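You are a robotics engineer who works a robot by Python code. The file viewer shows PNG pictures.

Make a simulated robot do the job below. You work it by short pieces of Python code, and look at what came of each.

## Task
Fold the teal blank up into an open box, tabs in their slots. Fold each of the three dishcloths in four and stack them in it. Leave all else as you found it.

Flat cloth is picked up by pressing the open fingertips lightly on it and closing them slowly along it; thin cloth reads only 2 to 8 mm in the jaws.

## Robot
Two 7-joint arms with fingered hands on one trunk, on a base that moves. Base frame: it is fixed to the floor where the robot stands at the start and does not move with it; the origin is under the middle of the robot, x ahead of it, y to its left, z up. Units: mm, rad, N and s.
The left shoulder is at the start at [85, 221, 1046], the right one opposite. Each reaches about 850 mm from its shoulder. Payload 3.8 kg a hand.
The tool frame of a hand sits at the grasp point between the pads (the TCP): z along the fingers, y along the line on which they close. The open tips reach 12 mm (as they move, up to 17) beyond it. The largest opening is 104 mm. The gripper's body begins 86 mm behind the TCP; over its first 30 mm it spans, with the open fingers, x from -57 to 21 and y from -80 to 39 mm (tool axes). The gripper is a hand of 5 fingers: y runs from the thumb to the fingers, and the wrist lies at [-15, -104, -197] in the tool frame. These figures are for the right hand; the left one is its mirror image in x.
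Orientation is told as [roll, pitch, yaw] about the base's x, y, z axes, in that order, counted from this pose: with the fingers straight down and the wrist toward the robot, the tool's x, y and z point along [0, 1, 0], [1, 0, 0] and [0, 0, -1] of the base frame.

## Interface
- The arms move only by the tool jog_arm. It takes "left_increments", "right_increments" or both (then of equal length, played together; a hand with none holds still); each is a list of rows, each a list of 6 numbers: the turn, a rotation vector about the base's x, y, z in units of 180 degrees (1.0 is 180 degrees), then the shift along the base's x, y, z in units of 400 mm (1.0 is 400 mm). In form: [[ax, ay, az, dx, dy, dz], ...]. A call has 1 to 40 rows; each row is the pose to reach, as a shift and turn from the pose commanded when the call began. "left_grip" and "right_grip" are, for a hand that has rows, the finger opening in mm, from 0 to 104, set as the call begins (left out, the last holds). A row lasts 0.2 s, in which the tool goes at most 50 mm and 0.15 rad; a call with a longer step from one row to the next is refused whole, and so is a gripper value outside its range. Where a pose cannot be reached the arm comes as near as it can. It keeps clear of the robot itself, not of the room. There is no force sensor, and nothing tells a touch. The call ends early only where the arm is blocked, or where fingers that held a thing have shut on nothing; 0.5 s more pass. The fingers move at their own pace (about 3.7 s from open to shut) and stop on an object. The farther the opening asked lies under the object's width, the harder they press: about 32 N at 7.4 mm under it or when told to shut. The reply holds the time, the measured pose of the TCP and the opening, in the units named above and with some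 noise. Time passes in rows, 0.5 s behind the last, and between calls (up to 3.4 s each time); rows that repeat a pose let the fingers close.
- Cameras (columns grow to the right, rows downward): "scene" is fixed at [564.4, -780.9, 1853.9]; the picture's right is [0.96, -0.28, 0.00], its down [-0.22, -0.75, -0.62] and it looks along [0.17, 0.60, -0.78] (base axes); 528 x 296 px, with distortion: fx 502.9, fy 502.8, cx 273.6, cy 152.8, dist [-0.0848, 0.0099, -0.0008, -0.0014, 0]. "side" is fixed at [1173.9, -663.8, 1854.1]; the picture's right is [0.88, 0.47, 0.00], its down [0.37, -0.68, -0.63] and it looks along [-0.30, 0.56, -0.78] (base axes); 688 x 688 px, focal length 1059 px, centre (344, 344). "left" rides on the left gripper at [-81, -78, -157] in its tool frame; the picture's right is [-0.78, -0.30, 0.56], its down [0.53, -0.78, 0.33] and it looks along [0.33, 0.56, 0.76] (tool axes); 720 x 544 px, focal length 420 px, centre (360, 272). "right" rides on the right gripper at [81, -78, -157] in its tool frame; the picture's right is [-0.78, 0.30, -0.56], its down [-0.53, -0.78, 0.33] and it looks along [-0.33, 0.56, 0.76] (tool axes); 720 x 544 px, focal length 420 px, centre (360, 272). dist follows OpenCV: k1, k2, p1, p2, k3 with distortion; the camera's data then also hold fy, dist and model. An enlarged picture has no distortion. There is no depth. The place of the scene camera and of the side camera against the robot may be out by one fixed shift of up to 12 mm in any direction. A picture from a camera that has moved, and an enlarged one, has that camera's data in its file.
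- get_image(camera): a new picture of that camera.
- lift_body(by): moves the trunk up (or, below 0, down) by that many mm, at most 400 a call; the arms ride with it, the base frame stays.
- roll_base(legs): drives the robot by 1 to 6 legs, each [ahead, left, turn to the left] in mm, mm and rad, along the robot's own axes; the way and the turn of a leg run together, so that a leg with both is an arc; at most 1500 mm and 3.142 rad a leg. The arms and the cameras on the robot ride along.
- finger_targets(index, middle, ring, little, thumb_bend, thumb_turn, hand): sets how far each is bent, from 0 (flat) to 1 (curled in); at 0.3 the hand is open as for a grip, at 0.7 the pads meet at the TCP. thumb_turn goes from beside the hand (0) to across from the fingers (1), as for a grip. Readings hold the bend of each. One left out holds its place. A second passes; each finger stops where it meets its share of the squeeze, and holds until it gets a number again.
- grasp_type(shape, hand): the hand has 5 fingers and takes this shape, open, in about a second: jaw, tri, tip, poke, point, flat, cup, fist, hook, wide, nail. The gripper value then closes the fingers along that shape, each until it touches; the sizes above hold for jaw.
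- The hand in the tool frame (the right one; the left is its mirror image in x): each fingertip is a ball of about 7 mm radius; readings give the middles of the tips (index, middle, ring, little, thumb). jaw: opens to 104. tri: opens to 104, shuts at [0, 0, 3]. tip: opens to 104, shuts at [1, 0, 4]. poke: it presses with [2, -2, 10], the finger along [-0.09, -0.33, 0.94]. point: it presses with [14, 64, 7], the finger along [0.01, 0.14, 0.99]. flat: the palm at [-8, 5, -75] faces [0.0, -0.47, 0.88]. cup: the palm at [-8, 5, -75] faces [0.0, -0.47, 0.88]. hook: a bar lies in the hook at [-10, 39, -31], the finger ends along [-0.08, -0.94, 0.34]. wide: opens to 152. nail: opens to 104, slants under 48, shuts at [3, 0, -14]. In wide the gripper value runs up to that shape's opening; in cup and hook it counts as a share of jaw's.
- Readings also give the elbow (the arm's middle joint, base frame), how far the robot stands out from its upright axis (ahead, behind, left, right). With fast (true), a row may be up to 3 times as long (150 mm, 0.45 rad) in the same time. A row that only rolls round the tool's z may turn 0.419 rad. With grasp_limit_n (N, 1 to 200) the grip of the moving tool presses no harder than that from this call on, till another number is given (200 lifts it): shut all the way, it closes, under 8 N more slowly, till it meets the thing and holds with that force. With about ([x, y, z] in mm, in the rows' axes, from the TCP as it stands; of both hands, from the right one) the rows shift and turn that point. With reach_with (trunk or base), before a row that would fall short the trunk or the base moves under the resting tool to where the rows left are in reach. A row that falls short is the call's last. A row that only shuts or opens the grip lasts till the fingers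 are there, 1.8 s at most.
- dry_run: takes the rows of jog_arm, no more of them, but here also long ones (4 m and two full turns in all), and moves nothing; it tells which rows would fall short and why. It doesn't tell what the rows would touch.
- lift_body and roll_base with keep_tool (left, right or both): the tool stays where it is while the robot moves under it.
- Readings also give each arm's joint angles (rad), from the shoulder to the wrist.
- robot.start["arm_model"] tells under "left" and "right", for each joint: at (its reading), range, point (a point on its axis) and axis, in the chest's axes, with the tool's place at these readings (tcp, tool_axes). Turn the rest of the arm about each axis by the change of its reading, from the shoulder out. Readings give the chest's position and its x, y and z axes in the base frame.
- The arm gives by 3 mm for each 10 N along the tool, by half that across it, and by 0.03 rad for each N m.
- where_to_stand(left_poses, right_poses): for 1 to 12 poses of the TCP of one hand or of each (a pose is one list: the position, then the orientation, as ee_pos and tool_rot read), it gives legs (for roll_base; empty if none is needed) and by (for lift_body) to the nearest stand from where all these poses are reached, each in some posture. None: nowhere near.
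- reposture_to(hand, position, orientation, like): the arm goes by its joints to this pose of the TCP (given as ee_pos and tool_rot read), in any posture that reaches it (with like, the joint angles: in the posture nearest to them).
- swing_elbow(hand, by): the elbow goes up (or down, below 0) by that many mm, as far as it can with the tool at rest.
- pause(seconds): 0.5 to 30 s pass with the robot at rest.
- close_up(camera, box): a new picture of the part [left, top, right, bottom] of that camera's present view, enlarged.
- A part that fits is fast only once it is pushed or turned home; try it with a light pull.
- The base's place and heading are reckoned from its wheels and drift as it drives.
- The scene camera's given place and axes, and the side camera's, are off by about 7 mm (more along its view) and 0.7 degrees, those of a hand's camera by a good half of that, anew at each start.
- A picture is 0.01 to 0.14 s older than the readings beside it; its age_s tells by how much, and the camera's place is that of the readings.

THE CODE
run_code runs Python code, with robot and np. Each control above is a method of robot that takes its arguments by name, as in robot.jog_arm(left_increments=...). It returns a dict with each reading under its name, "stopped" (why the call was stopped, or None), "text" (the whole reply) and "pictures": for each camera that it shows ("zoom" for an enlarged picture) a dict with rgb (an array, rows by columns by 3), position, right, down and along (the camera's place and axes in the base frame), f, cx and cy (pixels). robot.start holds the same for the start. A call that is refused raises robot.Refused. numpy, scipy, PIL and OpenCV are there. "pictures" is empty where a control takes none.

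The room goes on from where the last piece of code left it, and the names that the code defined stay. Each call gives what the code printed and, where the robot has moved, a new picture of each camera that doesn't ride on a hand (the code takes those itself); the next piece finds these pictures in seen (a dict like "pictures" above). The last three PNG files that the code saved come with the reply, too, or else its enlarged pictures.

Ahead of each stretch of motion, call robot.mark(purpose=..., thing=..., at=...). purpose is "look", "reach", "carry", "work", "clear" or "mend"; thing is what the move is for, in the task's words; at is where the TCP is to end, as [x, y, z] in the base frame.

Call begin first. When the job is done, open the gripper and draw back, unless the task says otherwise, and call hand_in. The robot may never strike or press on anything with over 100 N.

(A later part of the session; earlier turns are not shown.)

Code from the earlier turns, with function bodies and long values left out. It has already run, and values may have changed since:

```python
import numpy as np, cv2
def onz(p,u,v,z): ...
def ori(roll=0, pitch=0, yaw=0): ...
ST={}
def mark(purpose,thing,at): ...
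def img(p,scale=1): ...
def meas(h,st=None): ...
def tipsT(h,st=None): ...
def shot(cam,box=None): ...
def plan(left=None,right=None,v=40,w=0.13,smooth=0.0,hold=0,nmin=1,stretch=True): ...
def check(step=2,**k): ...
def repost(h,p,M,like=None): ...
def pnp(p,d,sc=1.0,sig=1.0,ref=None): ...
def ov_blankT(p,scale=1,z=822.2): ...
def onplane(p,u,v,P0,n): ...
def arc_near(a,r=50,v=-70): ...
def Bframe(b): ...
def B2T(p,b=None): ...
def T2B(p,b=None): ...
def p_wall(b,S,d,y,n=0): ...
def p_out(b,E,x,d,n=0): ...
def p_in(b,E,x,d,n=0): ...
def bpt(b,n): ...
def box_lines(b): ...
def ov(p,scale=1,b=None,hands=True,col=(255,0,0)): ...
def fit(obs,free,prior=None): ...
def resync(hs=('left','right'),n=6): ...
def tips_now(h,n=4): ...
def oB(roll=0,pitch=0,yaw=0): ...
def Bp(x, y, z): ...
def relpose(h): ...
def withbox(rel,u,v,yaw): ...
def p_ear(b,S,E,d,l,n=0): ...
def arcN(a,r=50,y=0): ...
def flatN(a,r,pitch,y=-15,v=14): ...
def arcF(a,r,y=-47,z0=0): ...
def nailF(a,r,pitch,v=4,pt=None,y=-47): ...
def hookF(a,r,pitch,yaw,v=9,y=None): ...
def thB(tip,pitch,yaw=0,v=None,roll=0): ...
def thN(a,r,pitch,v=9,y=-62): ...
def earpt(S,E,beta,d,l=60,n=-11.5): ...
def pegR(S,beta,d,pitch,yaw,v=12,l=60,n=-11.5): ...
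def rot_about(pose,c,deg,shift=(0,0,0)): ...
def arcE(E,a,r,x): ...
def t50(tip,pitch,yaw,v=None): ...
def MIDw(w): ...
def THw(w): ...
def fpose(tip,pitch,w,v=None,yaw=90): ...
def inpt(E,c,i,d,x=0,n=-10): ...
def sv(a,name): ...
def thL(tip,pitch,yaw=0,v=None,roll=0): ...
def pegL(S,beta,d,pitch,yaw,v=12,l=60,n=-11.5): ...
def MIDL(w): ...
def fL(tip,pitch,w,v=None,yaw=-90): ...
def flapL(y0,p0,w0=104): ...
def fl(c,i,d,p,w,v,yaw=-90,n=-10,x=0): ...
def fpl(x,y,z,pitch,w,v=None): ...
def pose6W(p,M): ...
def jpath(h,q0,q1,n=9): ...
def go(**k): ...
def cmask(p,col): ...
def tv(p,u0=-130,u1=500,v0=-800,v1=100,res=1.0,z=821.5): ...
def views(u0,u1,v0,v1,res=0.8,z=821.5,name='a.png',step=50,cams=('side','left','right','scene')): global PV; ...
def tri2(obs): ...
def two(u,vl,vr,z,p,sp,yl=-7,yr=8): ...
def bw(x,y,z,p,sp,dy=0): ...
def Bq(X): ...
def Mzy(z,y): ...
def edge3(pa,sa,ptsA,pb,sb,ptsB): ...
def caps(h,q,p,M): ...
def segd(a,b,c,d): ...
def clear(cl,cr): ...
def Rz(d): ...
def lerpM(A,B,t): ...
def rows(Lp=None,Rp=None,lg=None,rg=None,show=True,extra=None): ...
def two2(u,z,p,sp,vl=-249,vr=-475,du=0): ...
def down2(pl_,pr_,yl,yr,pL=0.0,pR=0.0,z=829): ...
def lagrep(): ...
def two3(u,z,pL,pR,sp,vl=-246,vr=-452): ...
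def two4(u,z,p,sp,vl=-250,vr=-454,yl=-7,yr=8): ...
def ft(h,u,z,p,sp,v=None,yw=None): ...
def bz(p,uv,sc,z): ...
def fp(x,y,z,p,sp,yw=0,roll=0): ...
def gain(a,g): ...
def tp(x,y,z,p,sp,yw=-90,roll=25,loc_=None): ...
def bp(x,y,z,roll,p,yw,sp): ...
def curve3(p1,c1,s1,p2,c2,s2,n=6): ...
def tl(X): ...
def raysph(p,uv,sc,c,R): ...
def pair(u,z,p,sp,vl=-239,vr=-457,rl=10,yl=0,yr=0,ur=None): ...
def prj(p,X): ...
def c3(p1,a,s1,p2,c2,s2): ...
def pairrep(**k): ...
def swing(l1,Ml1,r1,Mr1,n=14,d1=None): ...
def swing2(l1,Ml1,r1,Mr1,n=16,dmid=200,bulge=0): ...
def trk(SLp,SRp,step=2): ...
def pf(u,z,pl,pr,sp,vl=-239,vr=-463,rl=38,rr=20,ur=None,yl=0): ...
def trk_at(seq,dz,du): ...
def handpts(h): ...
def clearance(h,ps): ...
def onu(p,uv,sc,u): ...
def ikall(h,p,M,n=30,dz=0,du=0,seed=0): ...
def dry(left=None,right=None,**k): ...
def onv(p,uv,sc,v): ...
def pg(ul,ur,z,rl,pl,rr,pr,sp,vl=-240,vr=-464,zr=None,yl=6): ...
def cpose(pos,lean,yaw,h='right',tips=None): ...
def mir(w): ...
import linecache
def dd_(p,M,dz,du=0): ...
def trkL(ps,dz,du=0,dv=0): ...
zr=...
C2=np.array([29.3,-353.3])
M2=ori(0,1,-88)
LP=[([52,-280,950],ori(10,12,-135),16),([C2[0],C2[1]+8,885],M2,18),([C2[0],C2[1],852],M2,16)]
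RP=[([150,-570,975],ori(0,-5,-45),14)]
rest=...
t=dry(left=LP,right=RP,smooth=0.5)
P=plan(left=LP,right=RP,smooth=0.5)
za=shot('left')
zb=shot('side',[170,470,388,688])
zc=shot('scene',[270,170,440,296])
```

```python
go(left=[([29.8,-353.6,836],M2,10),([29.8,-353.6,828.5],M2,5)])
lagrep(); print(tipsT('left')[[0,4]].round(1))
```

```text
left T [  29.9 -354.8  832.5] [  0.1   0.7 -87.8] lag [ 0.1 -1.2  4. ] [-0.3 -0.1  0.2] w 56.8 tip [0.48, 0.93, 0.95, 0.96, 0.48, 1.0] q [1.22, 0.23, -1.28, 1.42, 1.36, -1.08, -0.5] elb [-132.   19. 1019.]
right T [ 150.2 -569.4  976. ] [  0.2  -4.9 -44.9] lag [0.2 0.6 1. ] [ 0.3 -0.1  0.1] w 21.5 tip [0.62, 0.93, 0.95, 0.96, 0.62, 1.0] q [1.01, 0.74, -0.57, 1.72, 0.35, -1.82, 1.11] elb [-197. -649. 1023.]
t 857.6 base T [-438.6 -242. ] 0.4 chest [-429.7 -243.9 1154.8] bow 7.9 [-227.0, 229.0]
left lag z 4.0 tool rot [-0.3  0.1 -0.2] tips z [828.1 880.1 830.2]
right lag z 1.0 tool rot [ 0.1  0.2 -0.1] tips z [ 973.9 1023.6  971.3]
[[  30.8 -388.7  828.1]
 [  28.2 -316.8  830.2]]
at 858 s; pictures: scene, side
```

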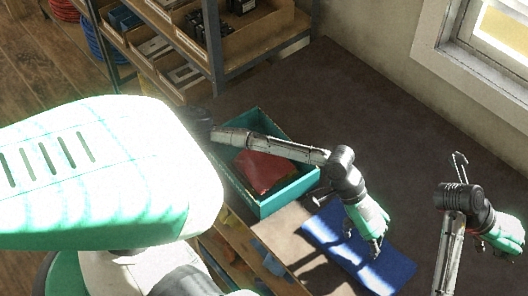

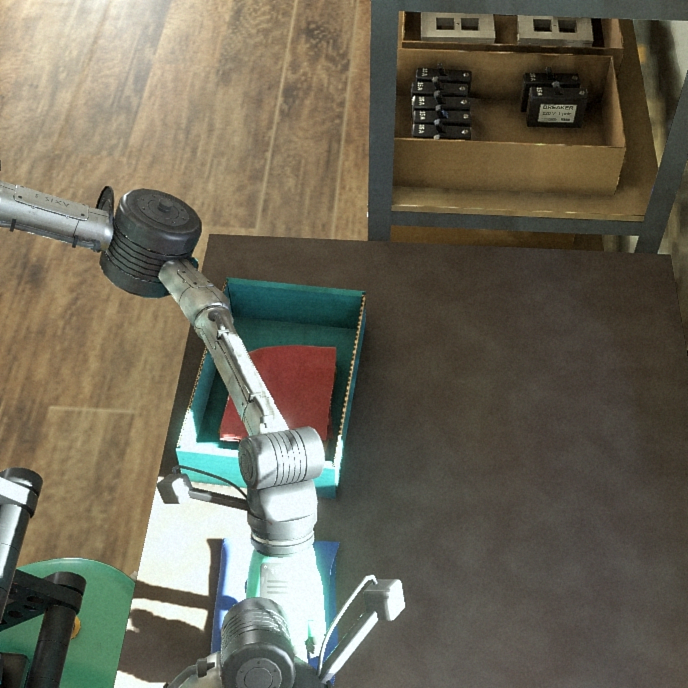

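```python
mark('work','blue dishcloth second fold',[30,-353.6,829])
M2=ori(0,0.4,-88)
try: rows(Lp=[([29.8,-353.3,828.5],M2)]*3,lg=0,extra=dict(grasp_limit_n=200))
except Exception as e: print(e)
lagrep(); print(np.round(ST['left_fingertips'],1)[[0,4]])
za=shot('left'); zc=shot('scene',[270,170,440,296])
sv(gain(img(za,1.3),1),'a.png'); sv(gain(img(zc,2),1.0),'c.png')
```

```text
left T [  29.7 -355.   832.6] [  0.2   0.  -88. ] lag [-0.1 -1.7  4.1] [-0.4 -0.2  0. ] w 41.2 tip [0.53, 0.93, 0.95, 0.96, 0.53, 1.0] q [1.21, 0.24, -1.28, 1.43, 1.36, -1.07, -0.51] elb [-133.   21. 1018.]
right T [ 150.2 -569.7  975.9] [  0.2  -4.9 -44.9] lag [0.2 0.3 0.9] [ 0.3 -0.1  0.1] w 21.5 tip [0.62, 0.93, 0.95, 0.96, 0.62, 1.0] q [1.01, 0.74, -0.57, 1.72, 0.35, -1.82, 1.11] elb [-197. -649. 1023.]
t 858.7 base T [-438.7 -242.1] 0.4 chest [-429.6 -244.1 1154.7] bow 7.9 [-227.0, 229.0]
left lag z 4.1 tool rot [-0.4  0.2 -0. ] tips z [827.2 880.2 829.8]
right lag z 0.9 tool rot [ 0.1  0.2 -0.1] tips z [ 973.8 1023.5  971.2]
[[ -0.4  27.7   5.4]
 [  0.  -29.6   2.8]]
at 859 s; pictures: scene, side, a.png, c.png
```

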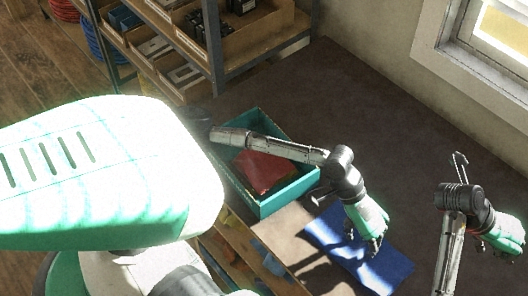

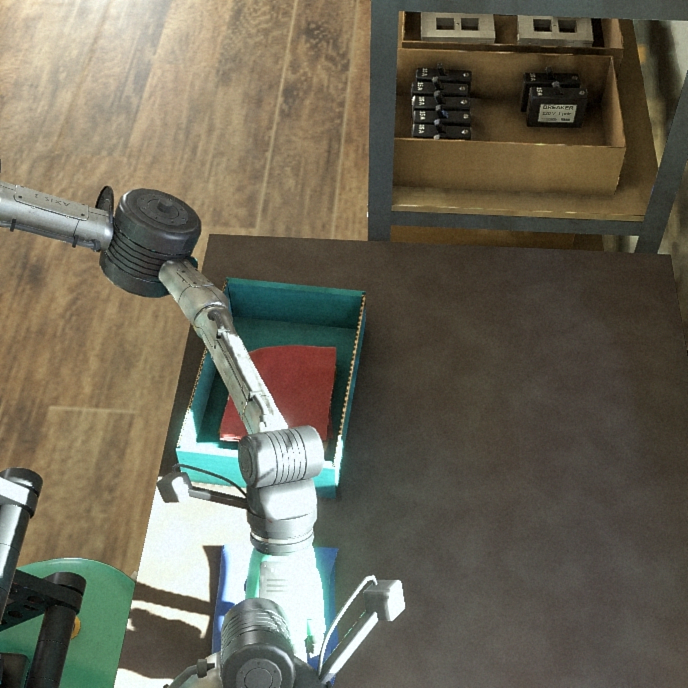

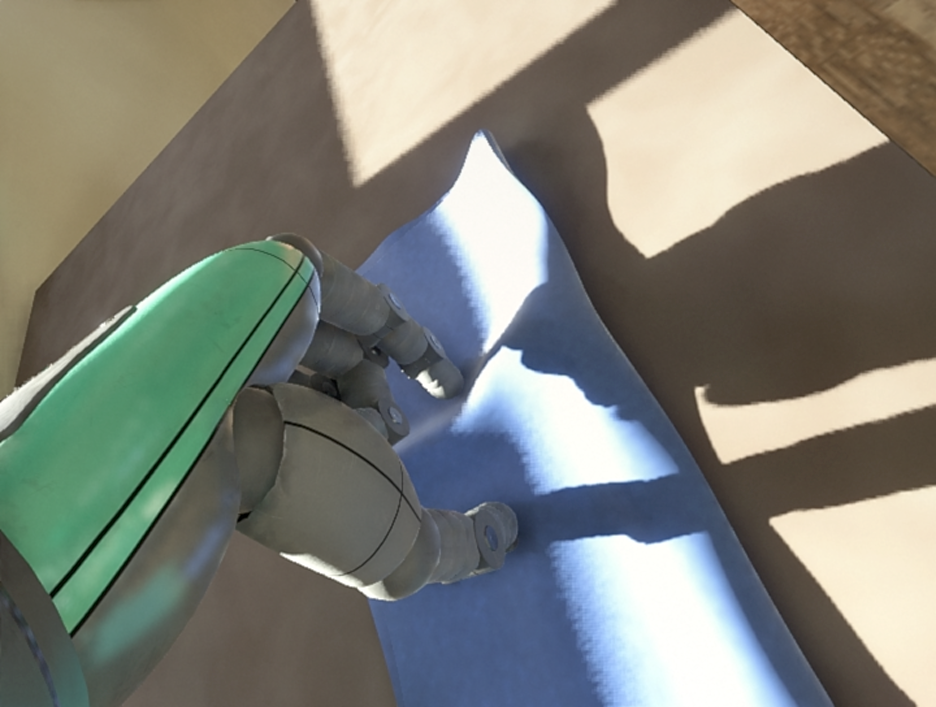

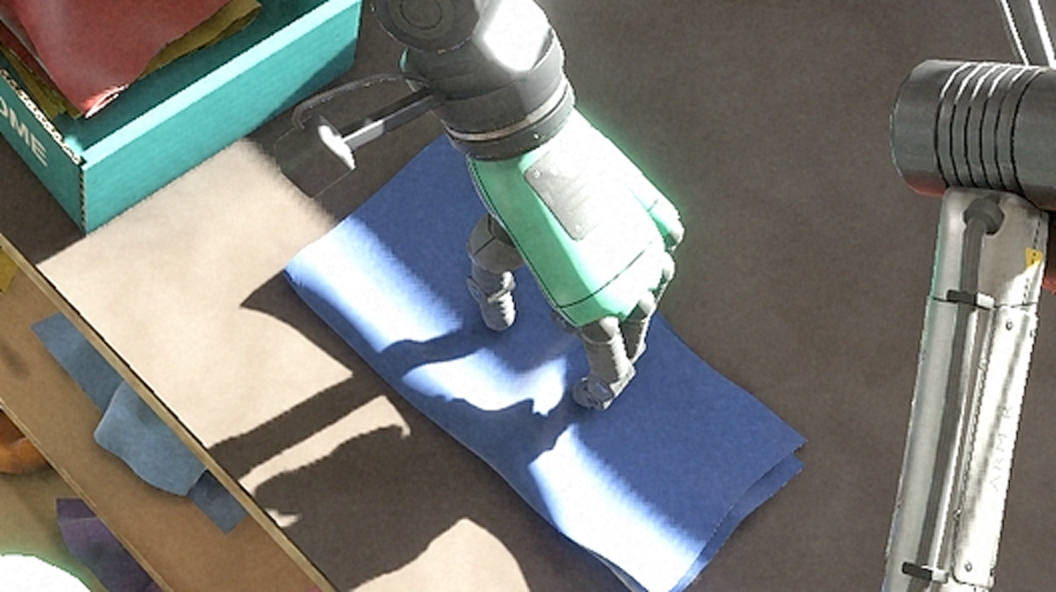

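```python
za=shot('left'); zc=shot('scene',[270,170,440,296])
sv(gain(img(za,1.3),1),'a.png'); sv(gain(img(zc,2),1.0),'c.png')
```

```text
at 861 s; pictures: a.png, c.png
```

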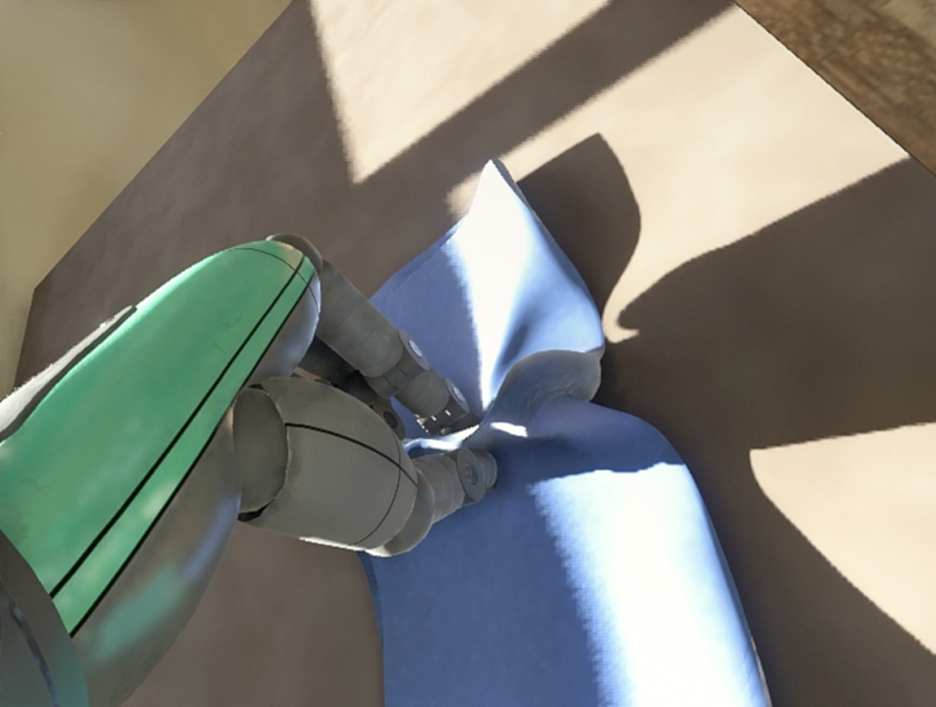

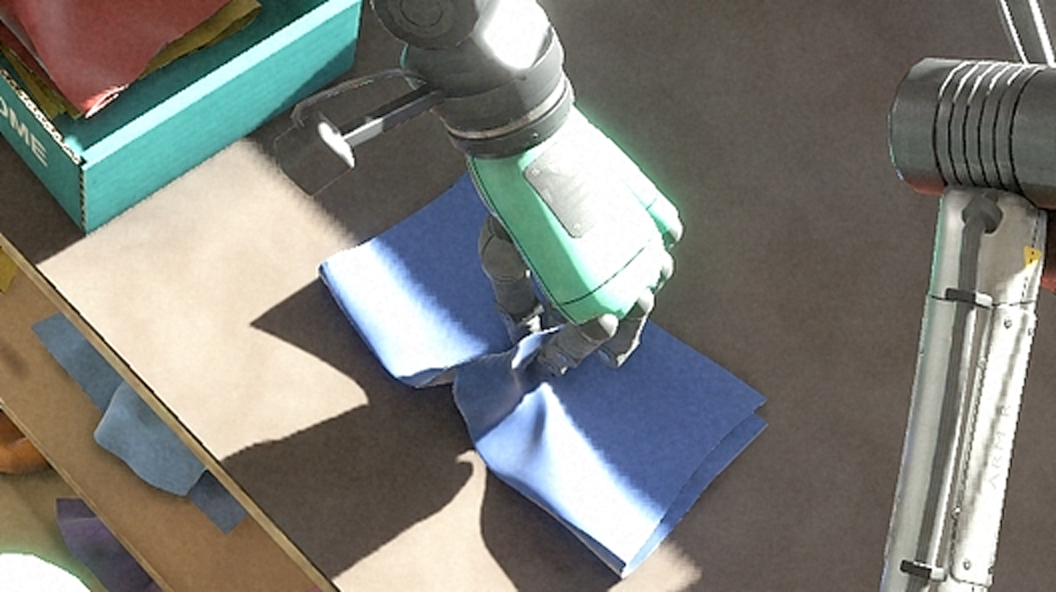

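```python
mark('carry','blue dishcloth',[6,-8,880])
go(left=[([29.8,-353.5,850],M2,8),([29.8,-353.5,920],M2,14),([26,-342,985],ori(0,0,-89),16)],smooth=0.5)
print(np.round(ST['left_fingertips'],1)[[0,4]])
za=shot('left'); zr=shot('right'); zb=shot('side',[140,440,388,688]); zc=shot('scene',[290,160,430,290])
sv(gain(np.hstack([img(za,1.2),img(zr,1.2)]),1),'a.png'); sv(gain(img(zb),1),'b.png'); sv(gain(img(zc,2),1.0),'c.png')
```

```text
left T [  26.1 -342.7  985.6] [  0.   0. -89.] lag [ 0.1 -0.7  0.6] [ 0.  0. -0.] w 0.0 tip [0.68, 1.0, 1.0, 1.0, 0.68, 1.0] q [1.43, 0.26, -1.13, 1.54, 1.51, -1.31, -0.38] elb [-111.   28. 1080.]
right T [ 150.7 -569.6  975.6] [  0.2  -4.8 -44.9] lag [0.7 0.4 0.6] [0.3 0.  0.1] w 21.5 tip [0.62, 0.93, 0.95, 0.96, 0.62, 1.0] q [1.02, 0.76, -0.59, 1.72, 0.36, -1.82, 1.12] elb [-198. -652. 1026.]
t 863.8 base T [-438.6 -242. ] 0.4 chest [-428.7 -244.  1154.2] bow 8.0 [-227.0, 229.0]
[[ -1.5   5.3   4.2]
 [ -0.2 -10.1   2.9]]
at 864 s; pictures: scene, side, a.png, b.png, c.png
```

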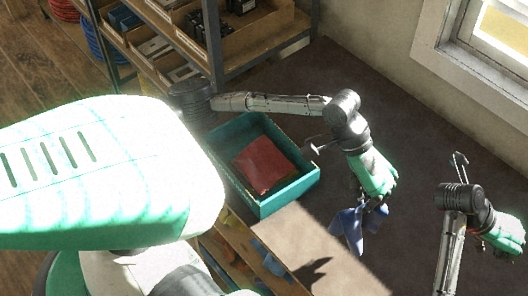

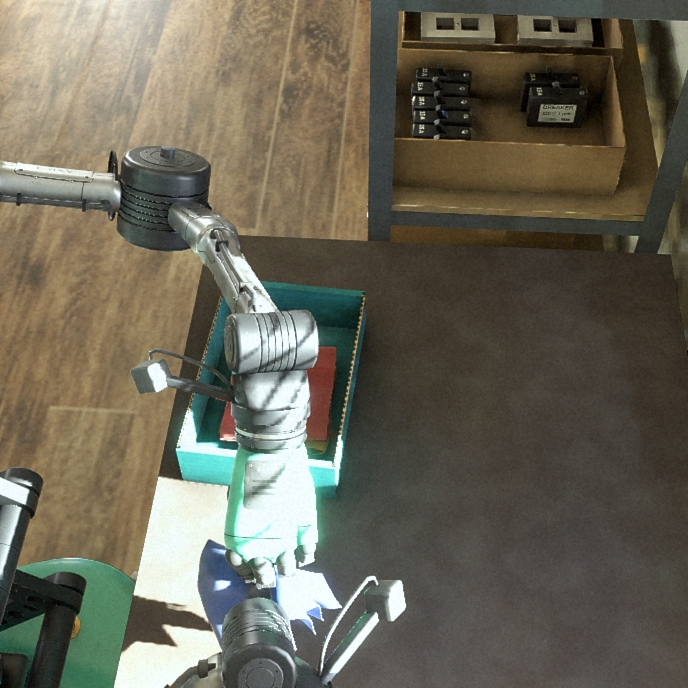

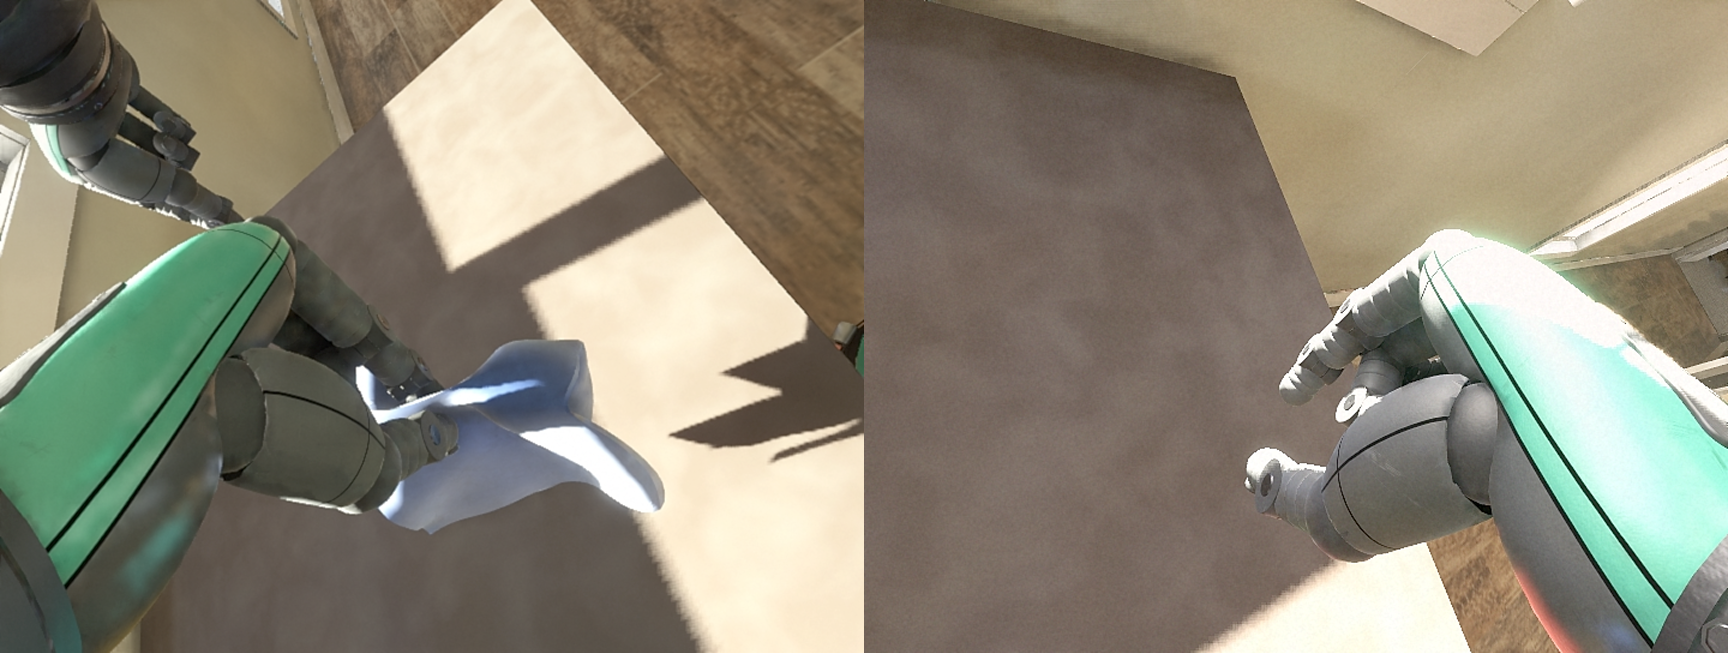

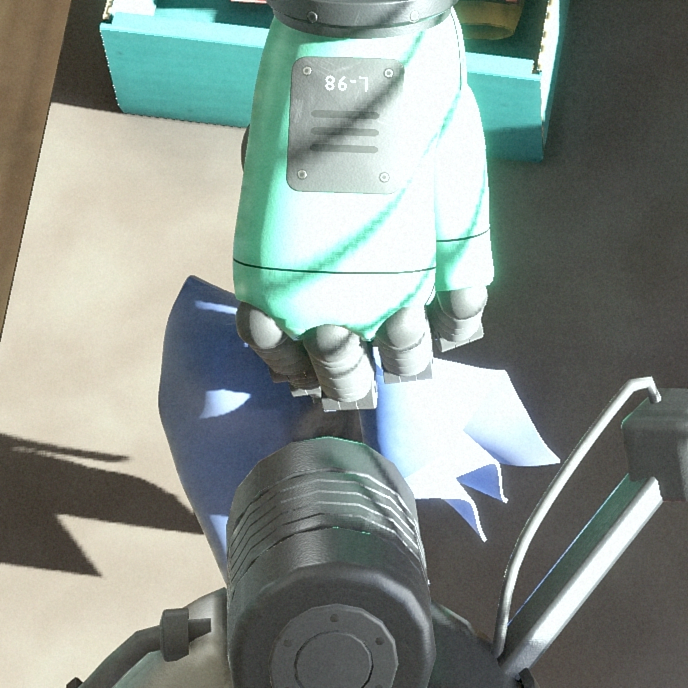

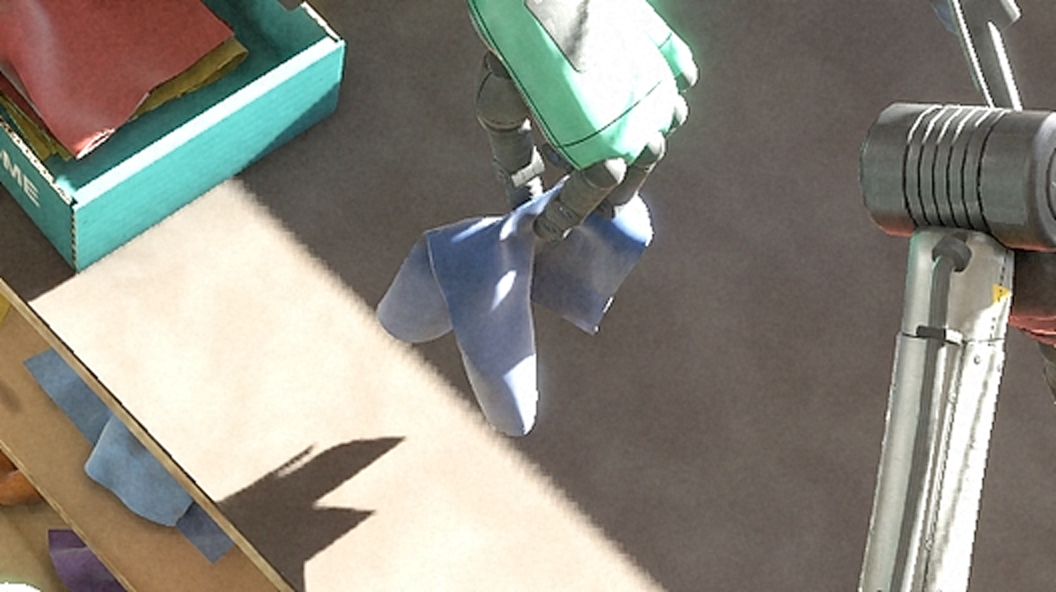

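```python
za=shot('left',[270,250,580,484]); zb=shot('side',[180,520,360,688]); zc=shot('scene',[315,190,405,270])
sv(gain(img(za,1.4),1),'a.png'); sv(gain(img(zb,1.2),1),'b.png'); sv(gain(img(zc,2.2),1.0),'c.png')
```

```text
at 865 s; pictures: a.png, b.png, c.png
```

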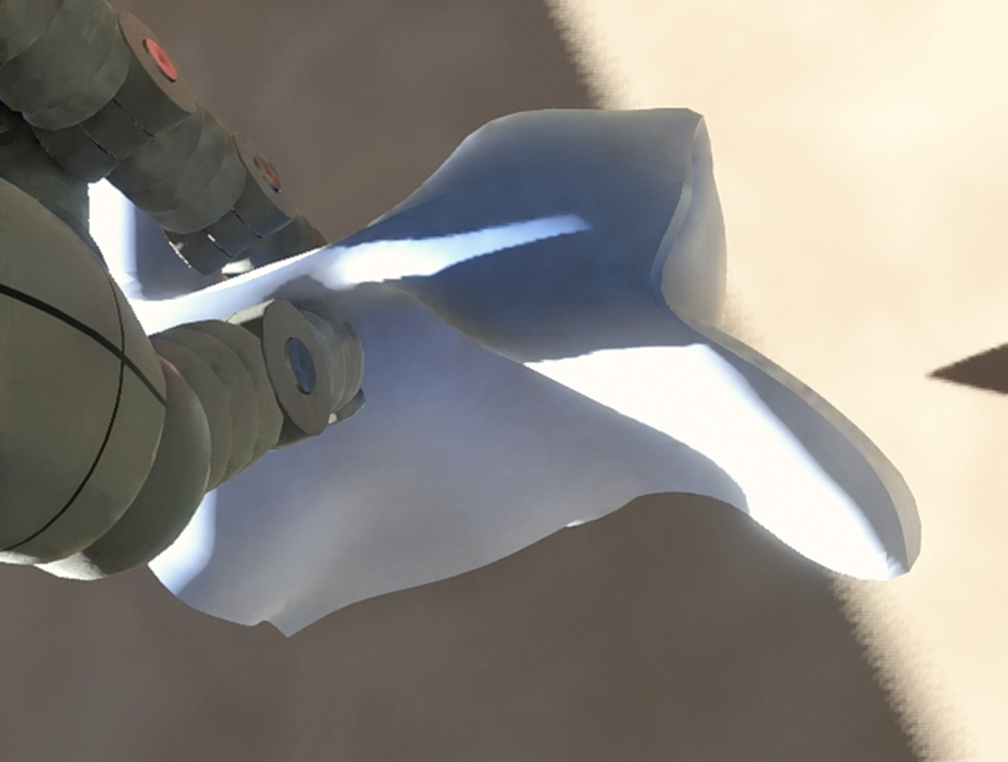

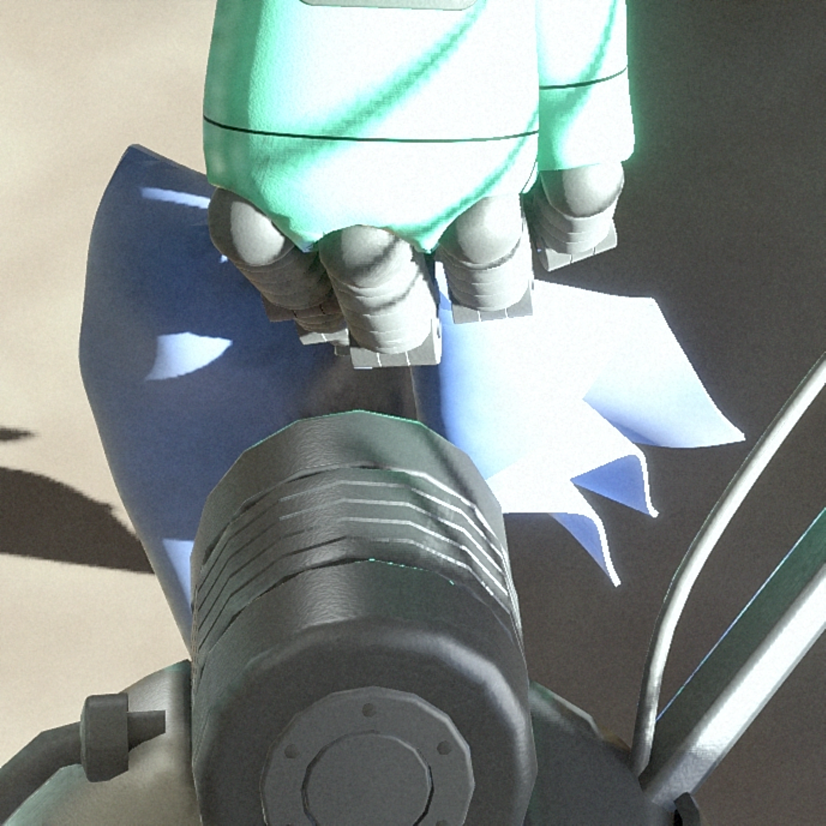

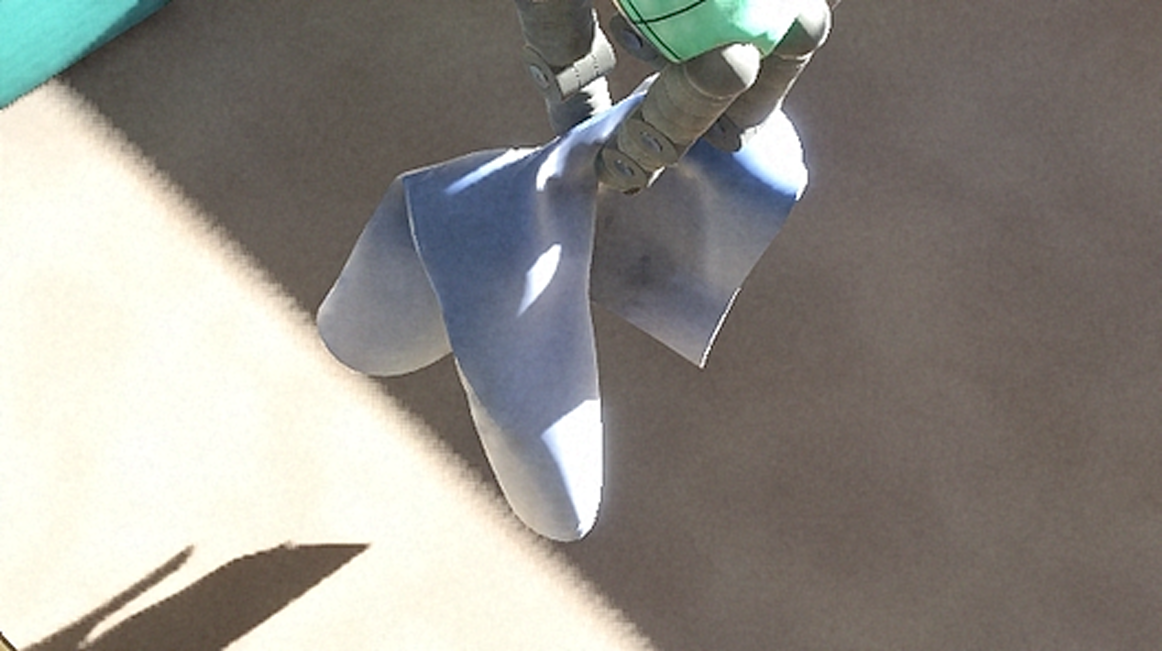

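```python
p,M=meas('left'); print(p)
def rel(X): return (X[0]-p).round(),X[1]
print('left lobe',rel(tri2([(za,(900,572),1.4),(zc,(322,325),2.2)])))
print('left lobe',rel(tri2([(za,(918,545),1.4),(zc,(318,318),2.2)])))
print('near crest',rel(tri2([(za,(700,112),1.4),(zc,(403,177),2.2)])), rel(tri2([(za,(655,285),1.4),(zc,(403,177),2.2)])))
print('near crest side',rel(tri2([(zb,(133,146),1.2),(zc,(403,177),2.2)])), rel(tri2([(zb,(133,146),1.2),(zc,(318,318),2.2)])),rel(tri2([(zb,(133,146),1.2),(za,(905,570),1.4)])))
print('far corner',rel(tri2([(zb,(617,586),1.2),(zc,(703,367),2.2)])),rel(tri2([(zb,(657,517),1.2),(zc,(703,367),2.2)])))
print('far corner2',rel(tri2([(zb,(745,440),1.2),(za,(288,636),1.4)])),rel(tri2([(zb,(655,298),1.2),(za,(288,636),1.4)])))
for z_ in (860,880,900,920,940): print(z_,'rlobe',(onz(zc,580/2.2,540/2.2,z_)-p).round(),'llobe',(onz(zc,322/2.2,330/2.2,z_)-p).round(),(onz(za,900/1.4,572/1.4,z_)-p).round(),'crest',(onz(za,700/1.4,112/1.4,z_)-p).round())
```

```text
[  26.1 -342.7  985.6]
left lobe (array([ -39.,   49., -115.]), [0.6, 0.6])
left lobe (array([ -45.,   47., -102.]), [1.5, 1.5])
near crest (array([-62.,  18.,  24.]), [4.1, 4.1]) (array([-48.,  25.,   2.]), [1.1, 1.1])
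near crest side (array([-48.,  24.,   3.]), [0.1, 0.1]) (array([-61.,  41., -54.]), [12.0, 12.0]) (array([-54.,  55., -50.]), [4.0, 4.0])
far corner (array([  45.,  -14., -133.]), [10.2, 10.2]) (array([  50.,   -5., -134.]), [18.5, 18.5])
far corner2 (array([  74.,   18., -100.]), [0.0, 0.0]) (array([ 53.,  28., -62.]), [2.6, 2.6])
860 rlobe [ -27.  -40. -126.] llobe [ -35.   51. -126.] [ -38.   48. -126.] crest [ -47.  -50. -126.]
880 rlobe [ -36.  -45. -106.] llobe [ -44.   44. -106.] [ -41.   50. -106.] crest [ -49.  -41. -106.]
900 rlobe [-46. -50. -86.] llobe [-53.  37. -86.] [-44.  53. -86.] crest [-52. -31. -86.]
920 rlobe [-55. -55. -66.] llobe [-62.  30. -66.] [-48.  55. -66.] crest [-55. -22. -66.]
940 rlobe [-64. -60. -46.] llobe [-71.  23. -46.] [-51.  57. -46.] crest [-57. -13. -46.]
at 865 s; pictures: none, as the robot has not moved
```

```python
LP=[([8,-285,983],ori(0,-3,-92),18),bw(0,-190,978,-8,16),bw(0,-130,973,-15,14),bw(0,-78,953,-18,13)]
print(dry(left=LP+[bw(1,-35,926,-20,14),bw(2,0,901,-22,12),bw(2,26,885,-22,9)],smooth=0.5)[:2])
go(left=LP,smooth=0.5)
za=shot('left'); zb=shot('side',[150,320,380,550]); zc=shot('scene',[215,115,345,230])
sv(gain(img(za,1.3),1),'a.png'); sv(gain(img(zb),1),'b.png'); sv(gain(img(zc,2),1.0),'c.png')
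```

```text
(27, 'every row is in reach')
left T [  -0.5 -111.7  953.2] [  0.  -18.2 -94. ] lag [ 0.3 -0.   0.2] [-0.2  0.  -0.1] w 0.0 tip [0.68, 1.0, 1.0, 1.0, 0.68, 1.0] q [0.96, 0.98, -0.77, 1.84, 2.03, -1.26, -1.03] elb [-248.  210. 1043.]
right T [ 150.6 -569.3  975.8] [  0.2  -4.9 -44.9] lag [0.6 0.7 0.8] [ 0.2 -0.   0.1] w 21.5 tip [0.62, 0.93, 0.95, 0.96, 0.62, 1.0] q [1.02, 0.76, -0.6, 1.72, 0.36, -1.81, 1.12] elb [-198. -652. 1027.]
t 868.7 base T [-438.6 -242. ] 0.4 chest [-429.2 -243.4 1155. ] bow 7.9 [-227.0, 229.0]
at 869 s; pictures: scene, side, a.png, b.png, c.png
```

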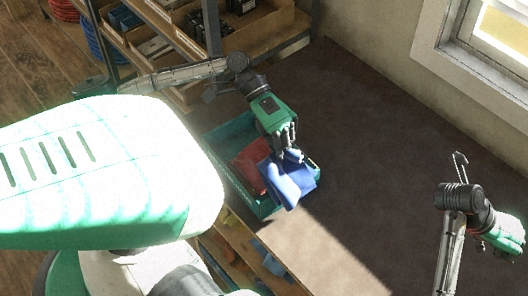

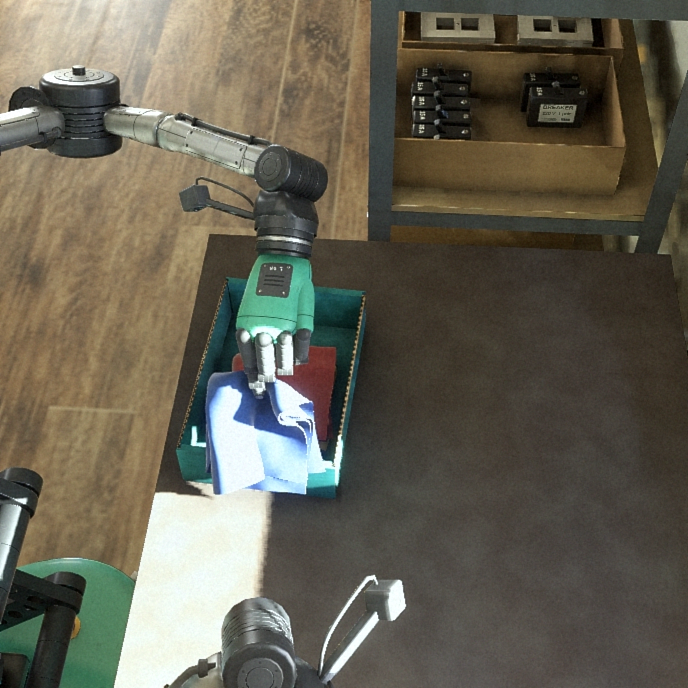

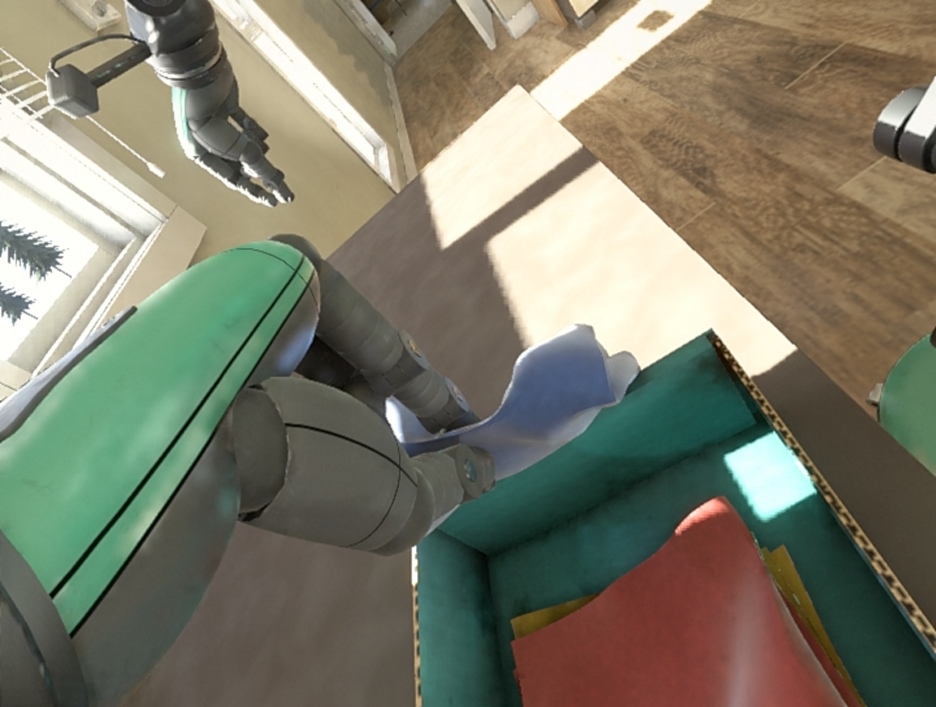

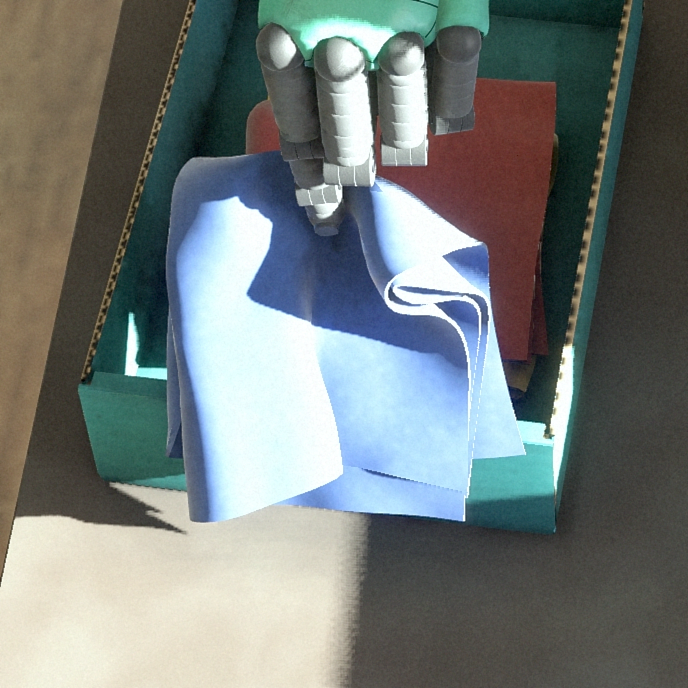

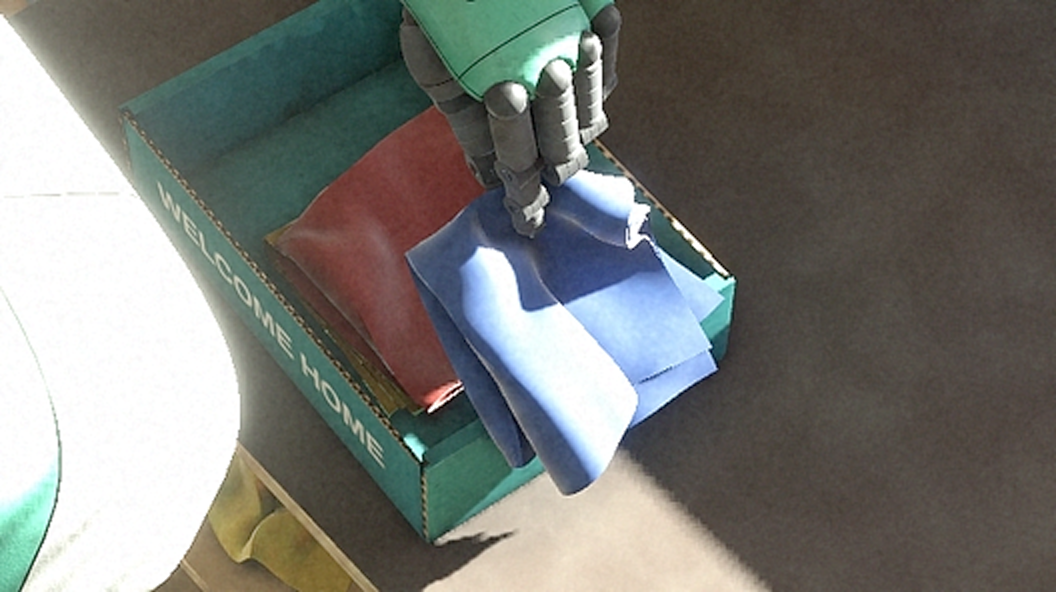

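```python
go(left=[bw(1,-35,927,-20,13),bw(2,0,902,-22,11),bw(2,25,884,-22,8)],smooth=0.5)
lagrep()
za=shot('left'); zb=shot('side',[170,300,370,500]); zc=shot('scene',[215,115,325,210])
sv(gain(img(za,1.3),1),'a.png'); sv(gain(img(zb,1.2),1),'b.png'); sv(gain(img(zc,2),1.0),'c.png')
```

```text
left T [  8.3  -9.2 884.6] [  0.  -21.8 -93.8] lag [-0.  -0.2  0.6] [ 0.2 -0.   0.2] w 0.0 tip [0.68, 1.0, 1.0, 1.0, 0.68, 1.0] q [0.78, 1.09, -0.7, 1.59, 2.2, -1.36, -1.44] elb [-284.  229. 1040.]
right T [ 150.6 -569.4  975.8] [  0.2  -4.9 -44.9] lag [0.6 0.6 0.8] [ 0.2 -0.   0.1] w 21.5 tip [0.62, 0.93, 0.95, 0.96, 0.62, 1.0] q [1.02, 0.76, -0.6, 1.72, 0.36, -1.82, 1.12] elb [-198. -652. 1027.]
t 871.7 base T [-438.6 -242. ] 0.4 chest [-429.  -243.7 1154.5] bow 8.0 [-227.0, 229.0]
left lag z 0.6 tool rot [ 0.2  0.1 -0.2] tips z [882.7 937.8 878.9]
right lag z 0.8 tool rot [ 0.1  0.2 -0.1] tips z [ 973.7 1023.4  971.1]
at 872 s; pictures: scene, side, a.png, b.png, c.png
```

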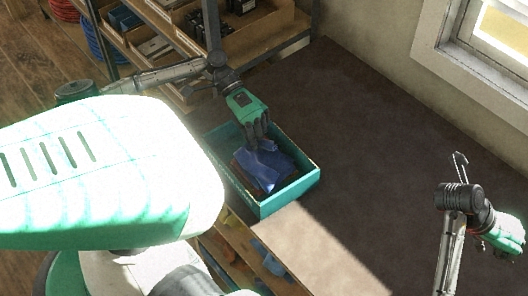

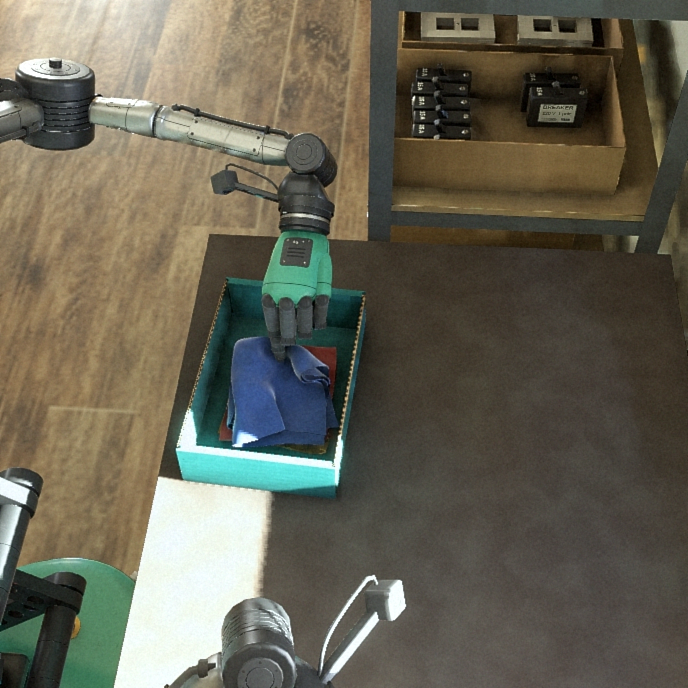

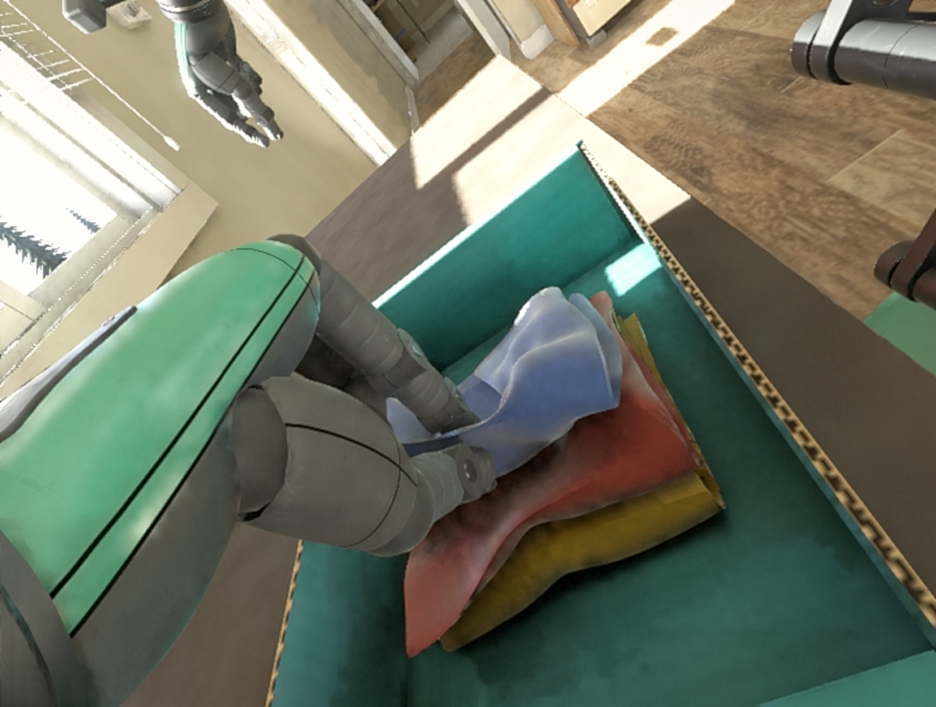

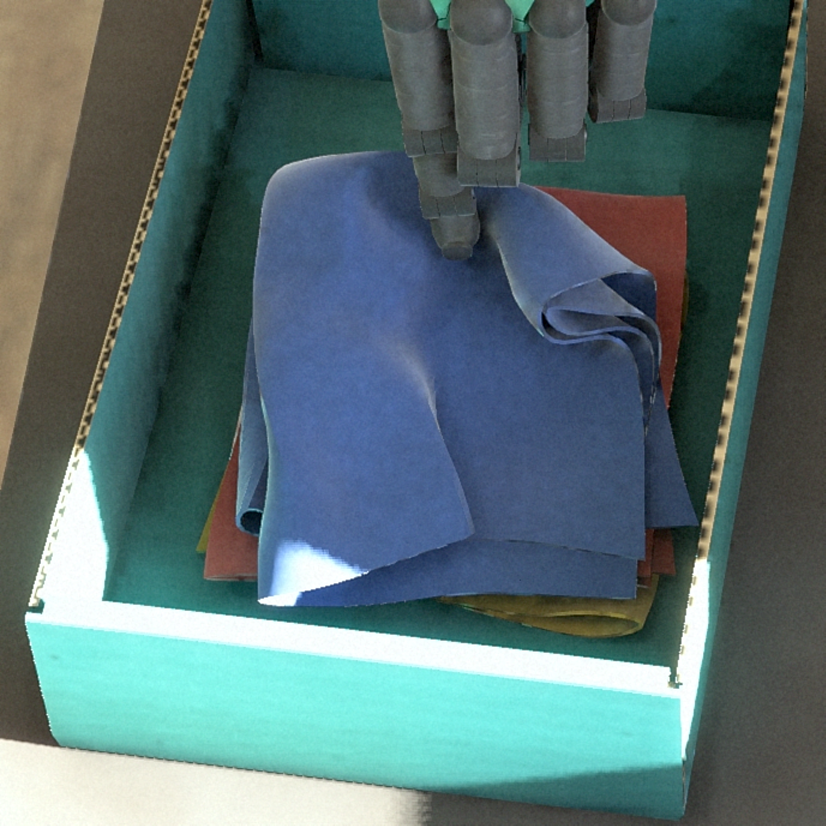

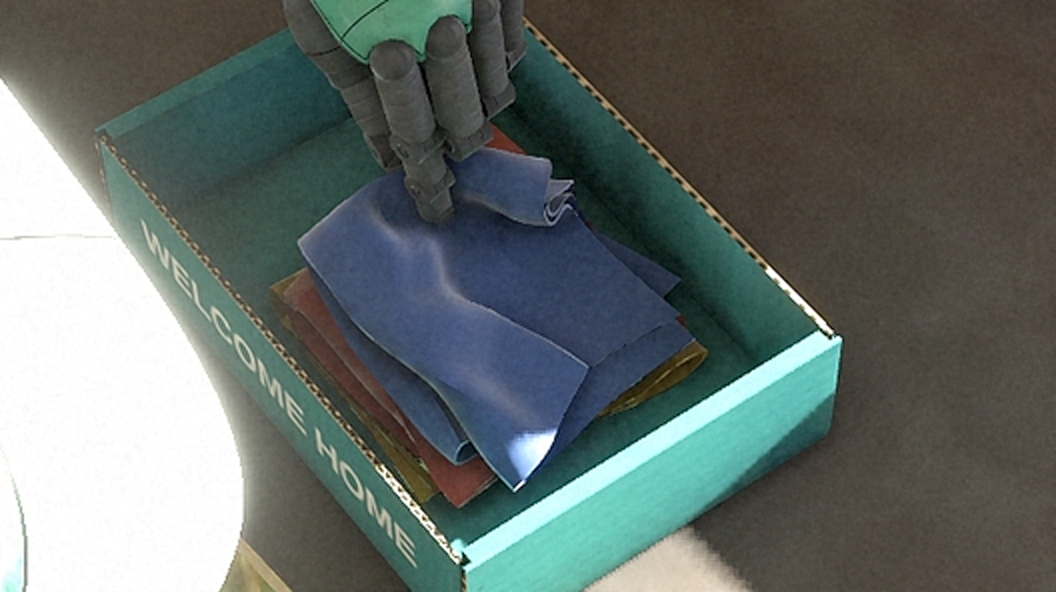

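```python
for nm,a,b in (('upper near',(259,602),(516,490)),('upper far top',(645,558),(678,318)),('upper far 2',(636,597),(700,345)),('lower far',(697,526),(680,280)),('lower near',(245,532),(458,464)),('red near',(205,578),(457,505)),('crest near',(275,170),(299,243)),('pleat',(473,538),(589,367))):
    X,e=tri2([(zb,a,1.2),(zc,b,2)]); print(nm,T2B(X).round(),X[2],e)
```

```text
upper near [-39. -89.  22.] 844.1 [0.2, 0.2]
upper far top [ 64. -58.  17.] 838.8 [0.4, 0.4]
upper far 2 [ 64. -72.  16.] 838.6 [1.5, 1.5]
lower far [ 77. -43.  15.] 837.3 [0.4, 0.4]
lower near [-48. -64.  18.] 840.4 [0.2, 0.2]
red near [-58. -76.  12.] 834.5 [0.6, 0.6]
crest near [-55.  32.  63.] 885.7 [0.9, 0.9]
pleat [ 17. -62.  25.] 847.5 [0.7, 0.7]
at 872 s; pictures: none, as the robot has not moved
```

```python
LP=[bw(2,35,872,-28,6),bw(2,43,865,-32,4)]
P=plan(left=LP,smooth=0.5); p,M=P['left'][-1]
for x in p+handpts('left')@M.T:
    b=T2B(x)
    if x[2]<925: print(b[:2].round(),round(x[2]),end='; ')
print(); print(dry(left=LP,smooth=0.5)[:2])
go(left=LP,smooth=0.5); lagrep()
za=shot('left'); zb=shot('side',[170,300,370,500]); zc=shot('scene',[215,115,325,210])
sv(gain(img(za,1.3),1),'a.png'); sv(gain(img(zb,1.2),1),'b.png'); sv(gain(img(zc,2),1.0),'c.png')
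```

```text
[10. 53.] 853; [10. 28.] 869; [-6. 53.] 853; [-6. 28.] 869; [14. 83.] 869; [14. 29.] 903; [-10.  83.] 869; [-10.  29.] 903; [ 57. 108.] 878; [-18. 108.] 878; [ 60. 146.] 901; [-22. 146.] 901; [-54. 200.] 922; [-104.  200.] 922; [ 67. 250.] 915; [-33. 250.] 915; 
(6, 'every row is in reach')
left T [ 10.1   8.1 865.2] [ -0.1 -32.3 -93.7] lag [ 0.6 -0.8  0.2] [-0.3  0.1  0.2] w 0.0 tip [0.68, 1.0, 1.0, 1.0, 0.68, 1.0] q [0.69, 1.03, -0.65, 1.41, 2.35, -1.44, -1.63] elb [-287.  220. 1021.]
right T [ 150.7 -569.5  975.6] [  0.2  -4.9 -44.9] lag [0.7 0.5 0.6] [ 0.2 -0.   0.1] w 21.5 tip [0.62, 0.93, 0.95, 0.96, 0.62, 1.0] q [1.02, 0.76, -0.6, 1.72, 0.36, -1.82, 1.12] elb [-198. -652. 1026.]
t 873.3 base T [-438.6 -242. ] 0.4 chest [-428.9 -243.7 1154.5] bow 8.0 [-227.0, 229.0]
left lag z 0.2 tool rot [-0.3  0.  -0.2] tips z [864.3 913.2 858.2]
right lag z 0.6 tool rot [ 0.1  0.2 -0.1] tips z [ 973.5 1023.2  970.9]
at 873 s; pictures: scene, side, a.png, b.png, c.png
```

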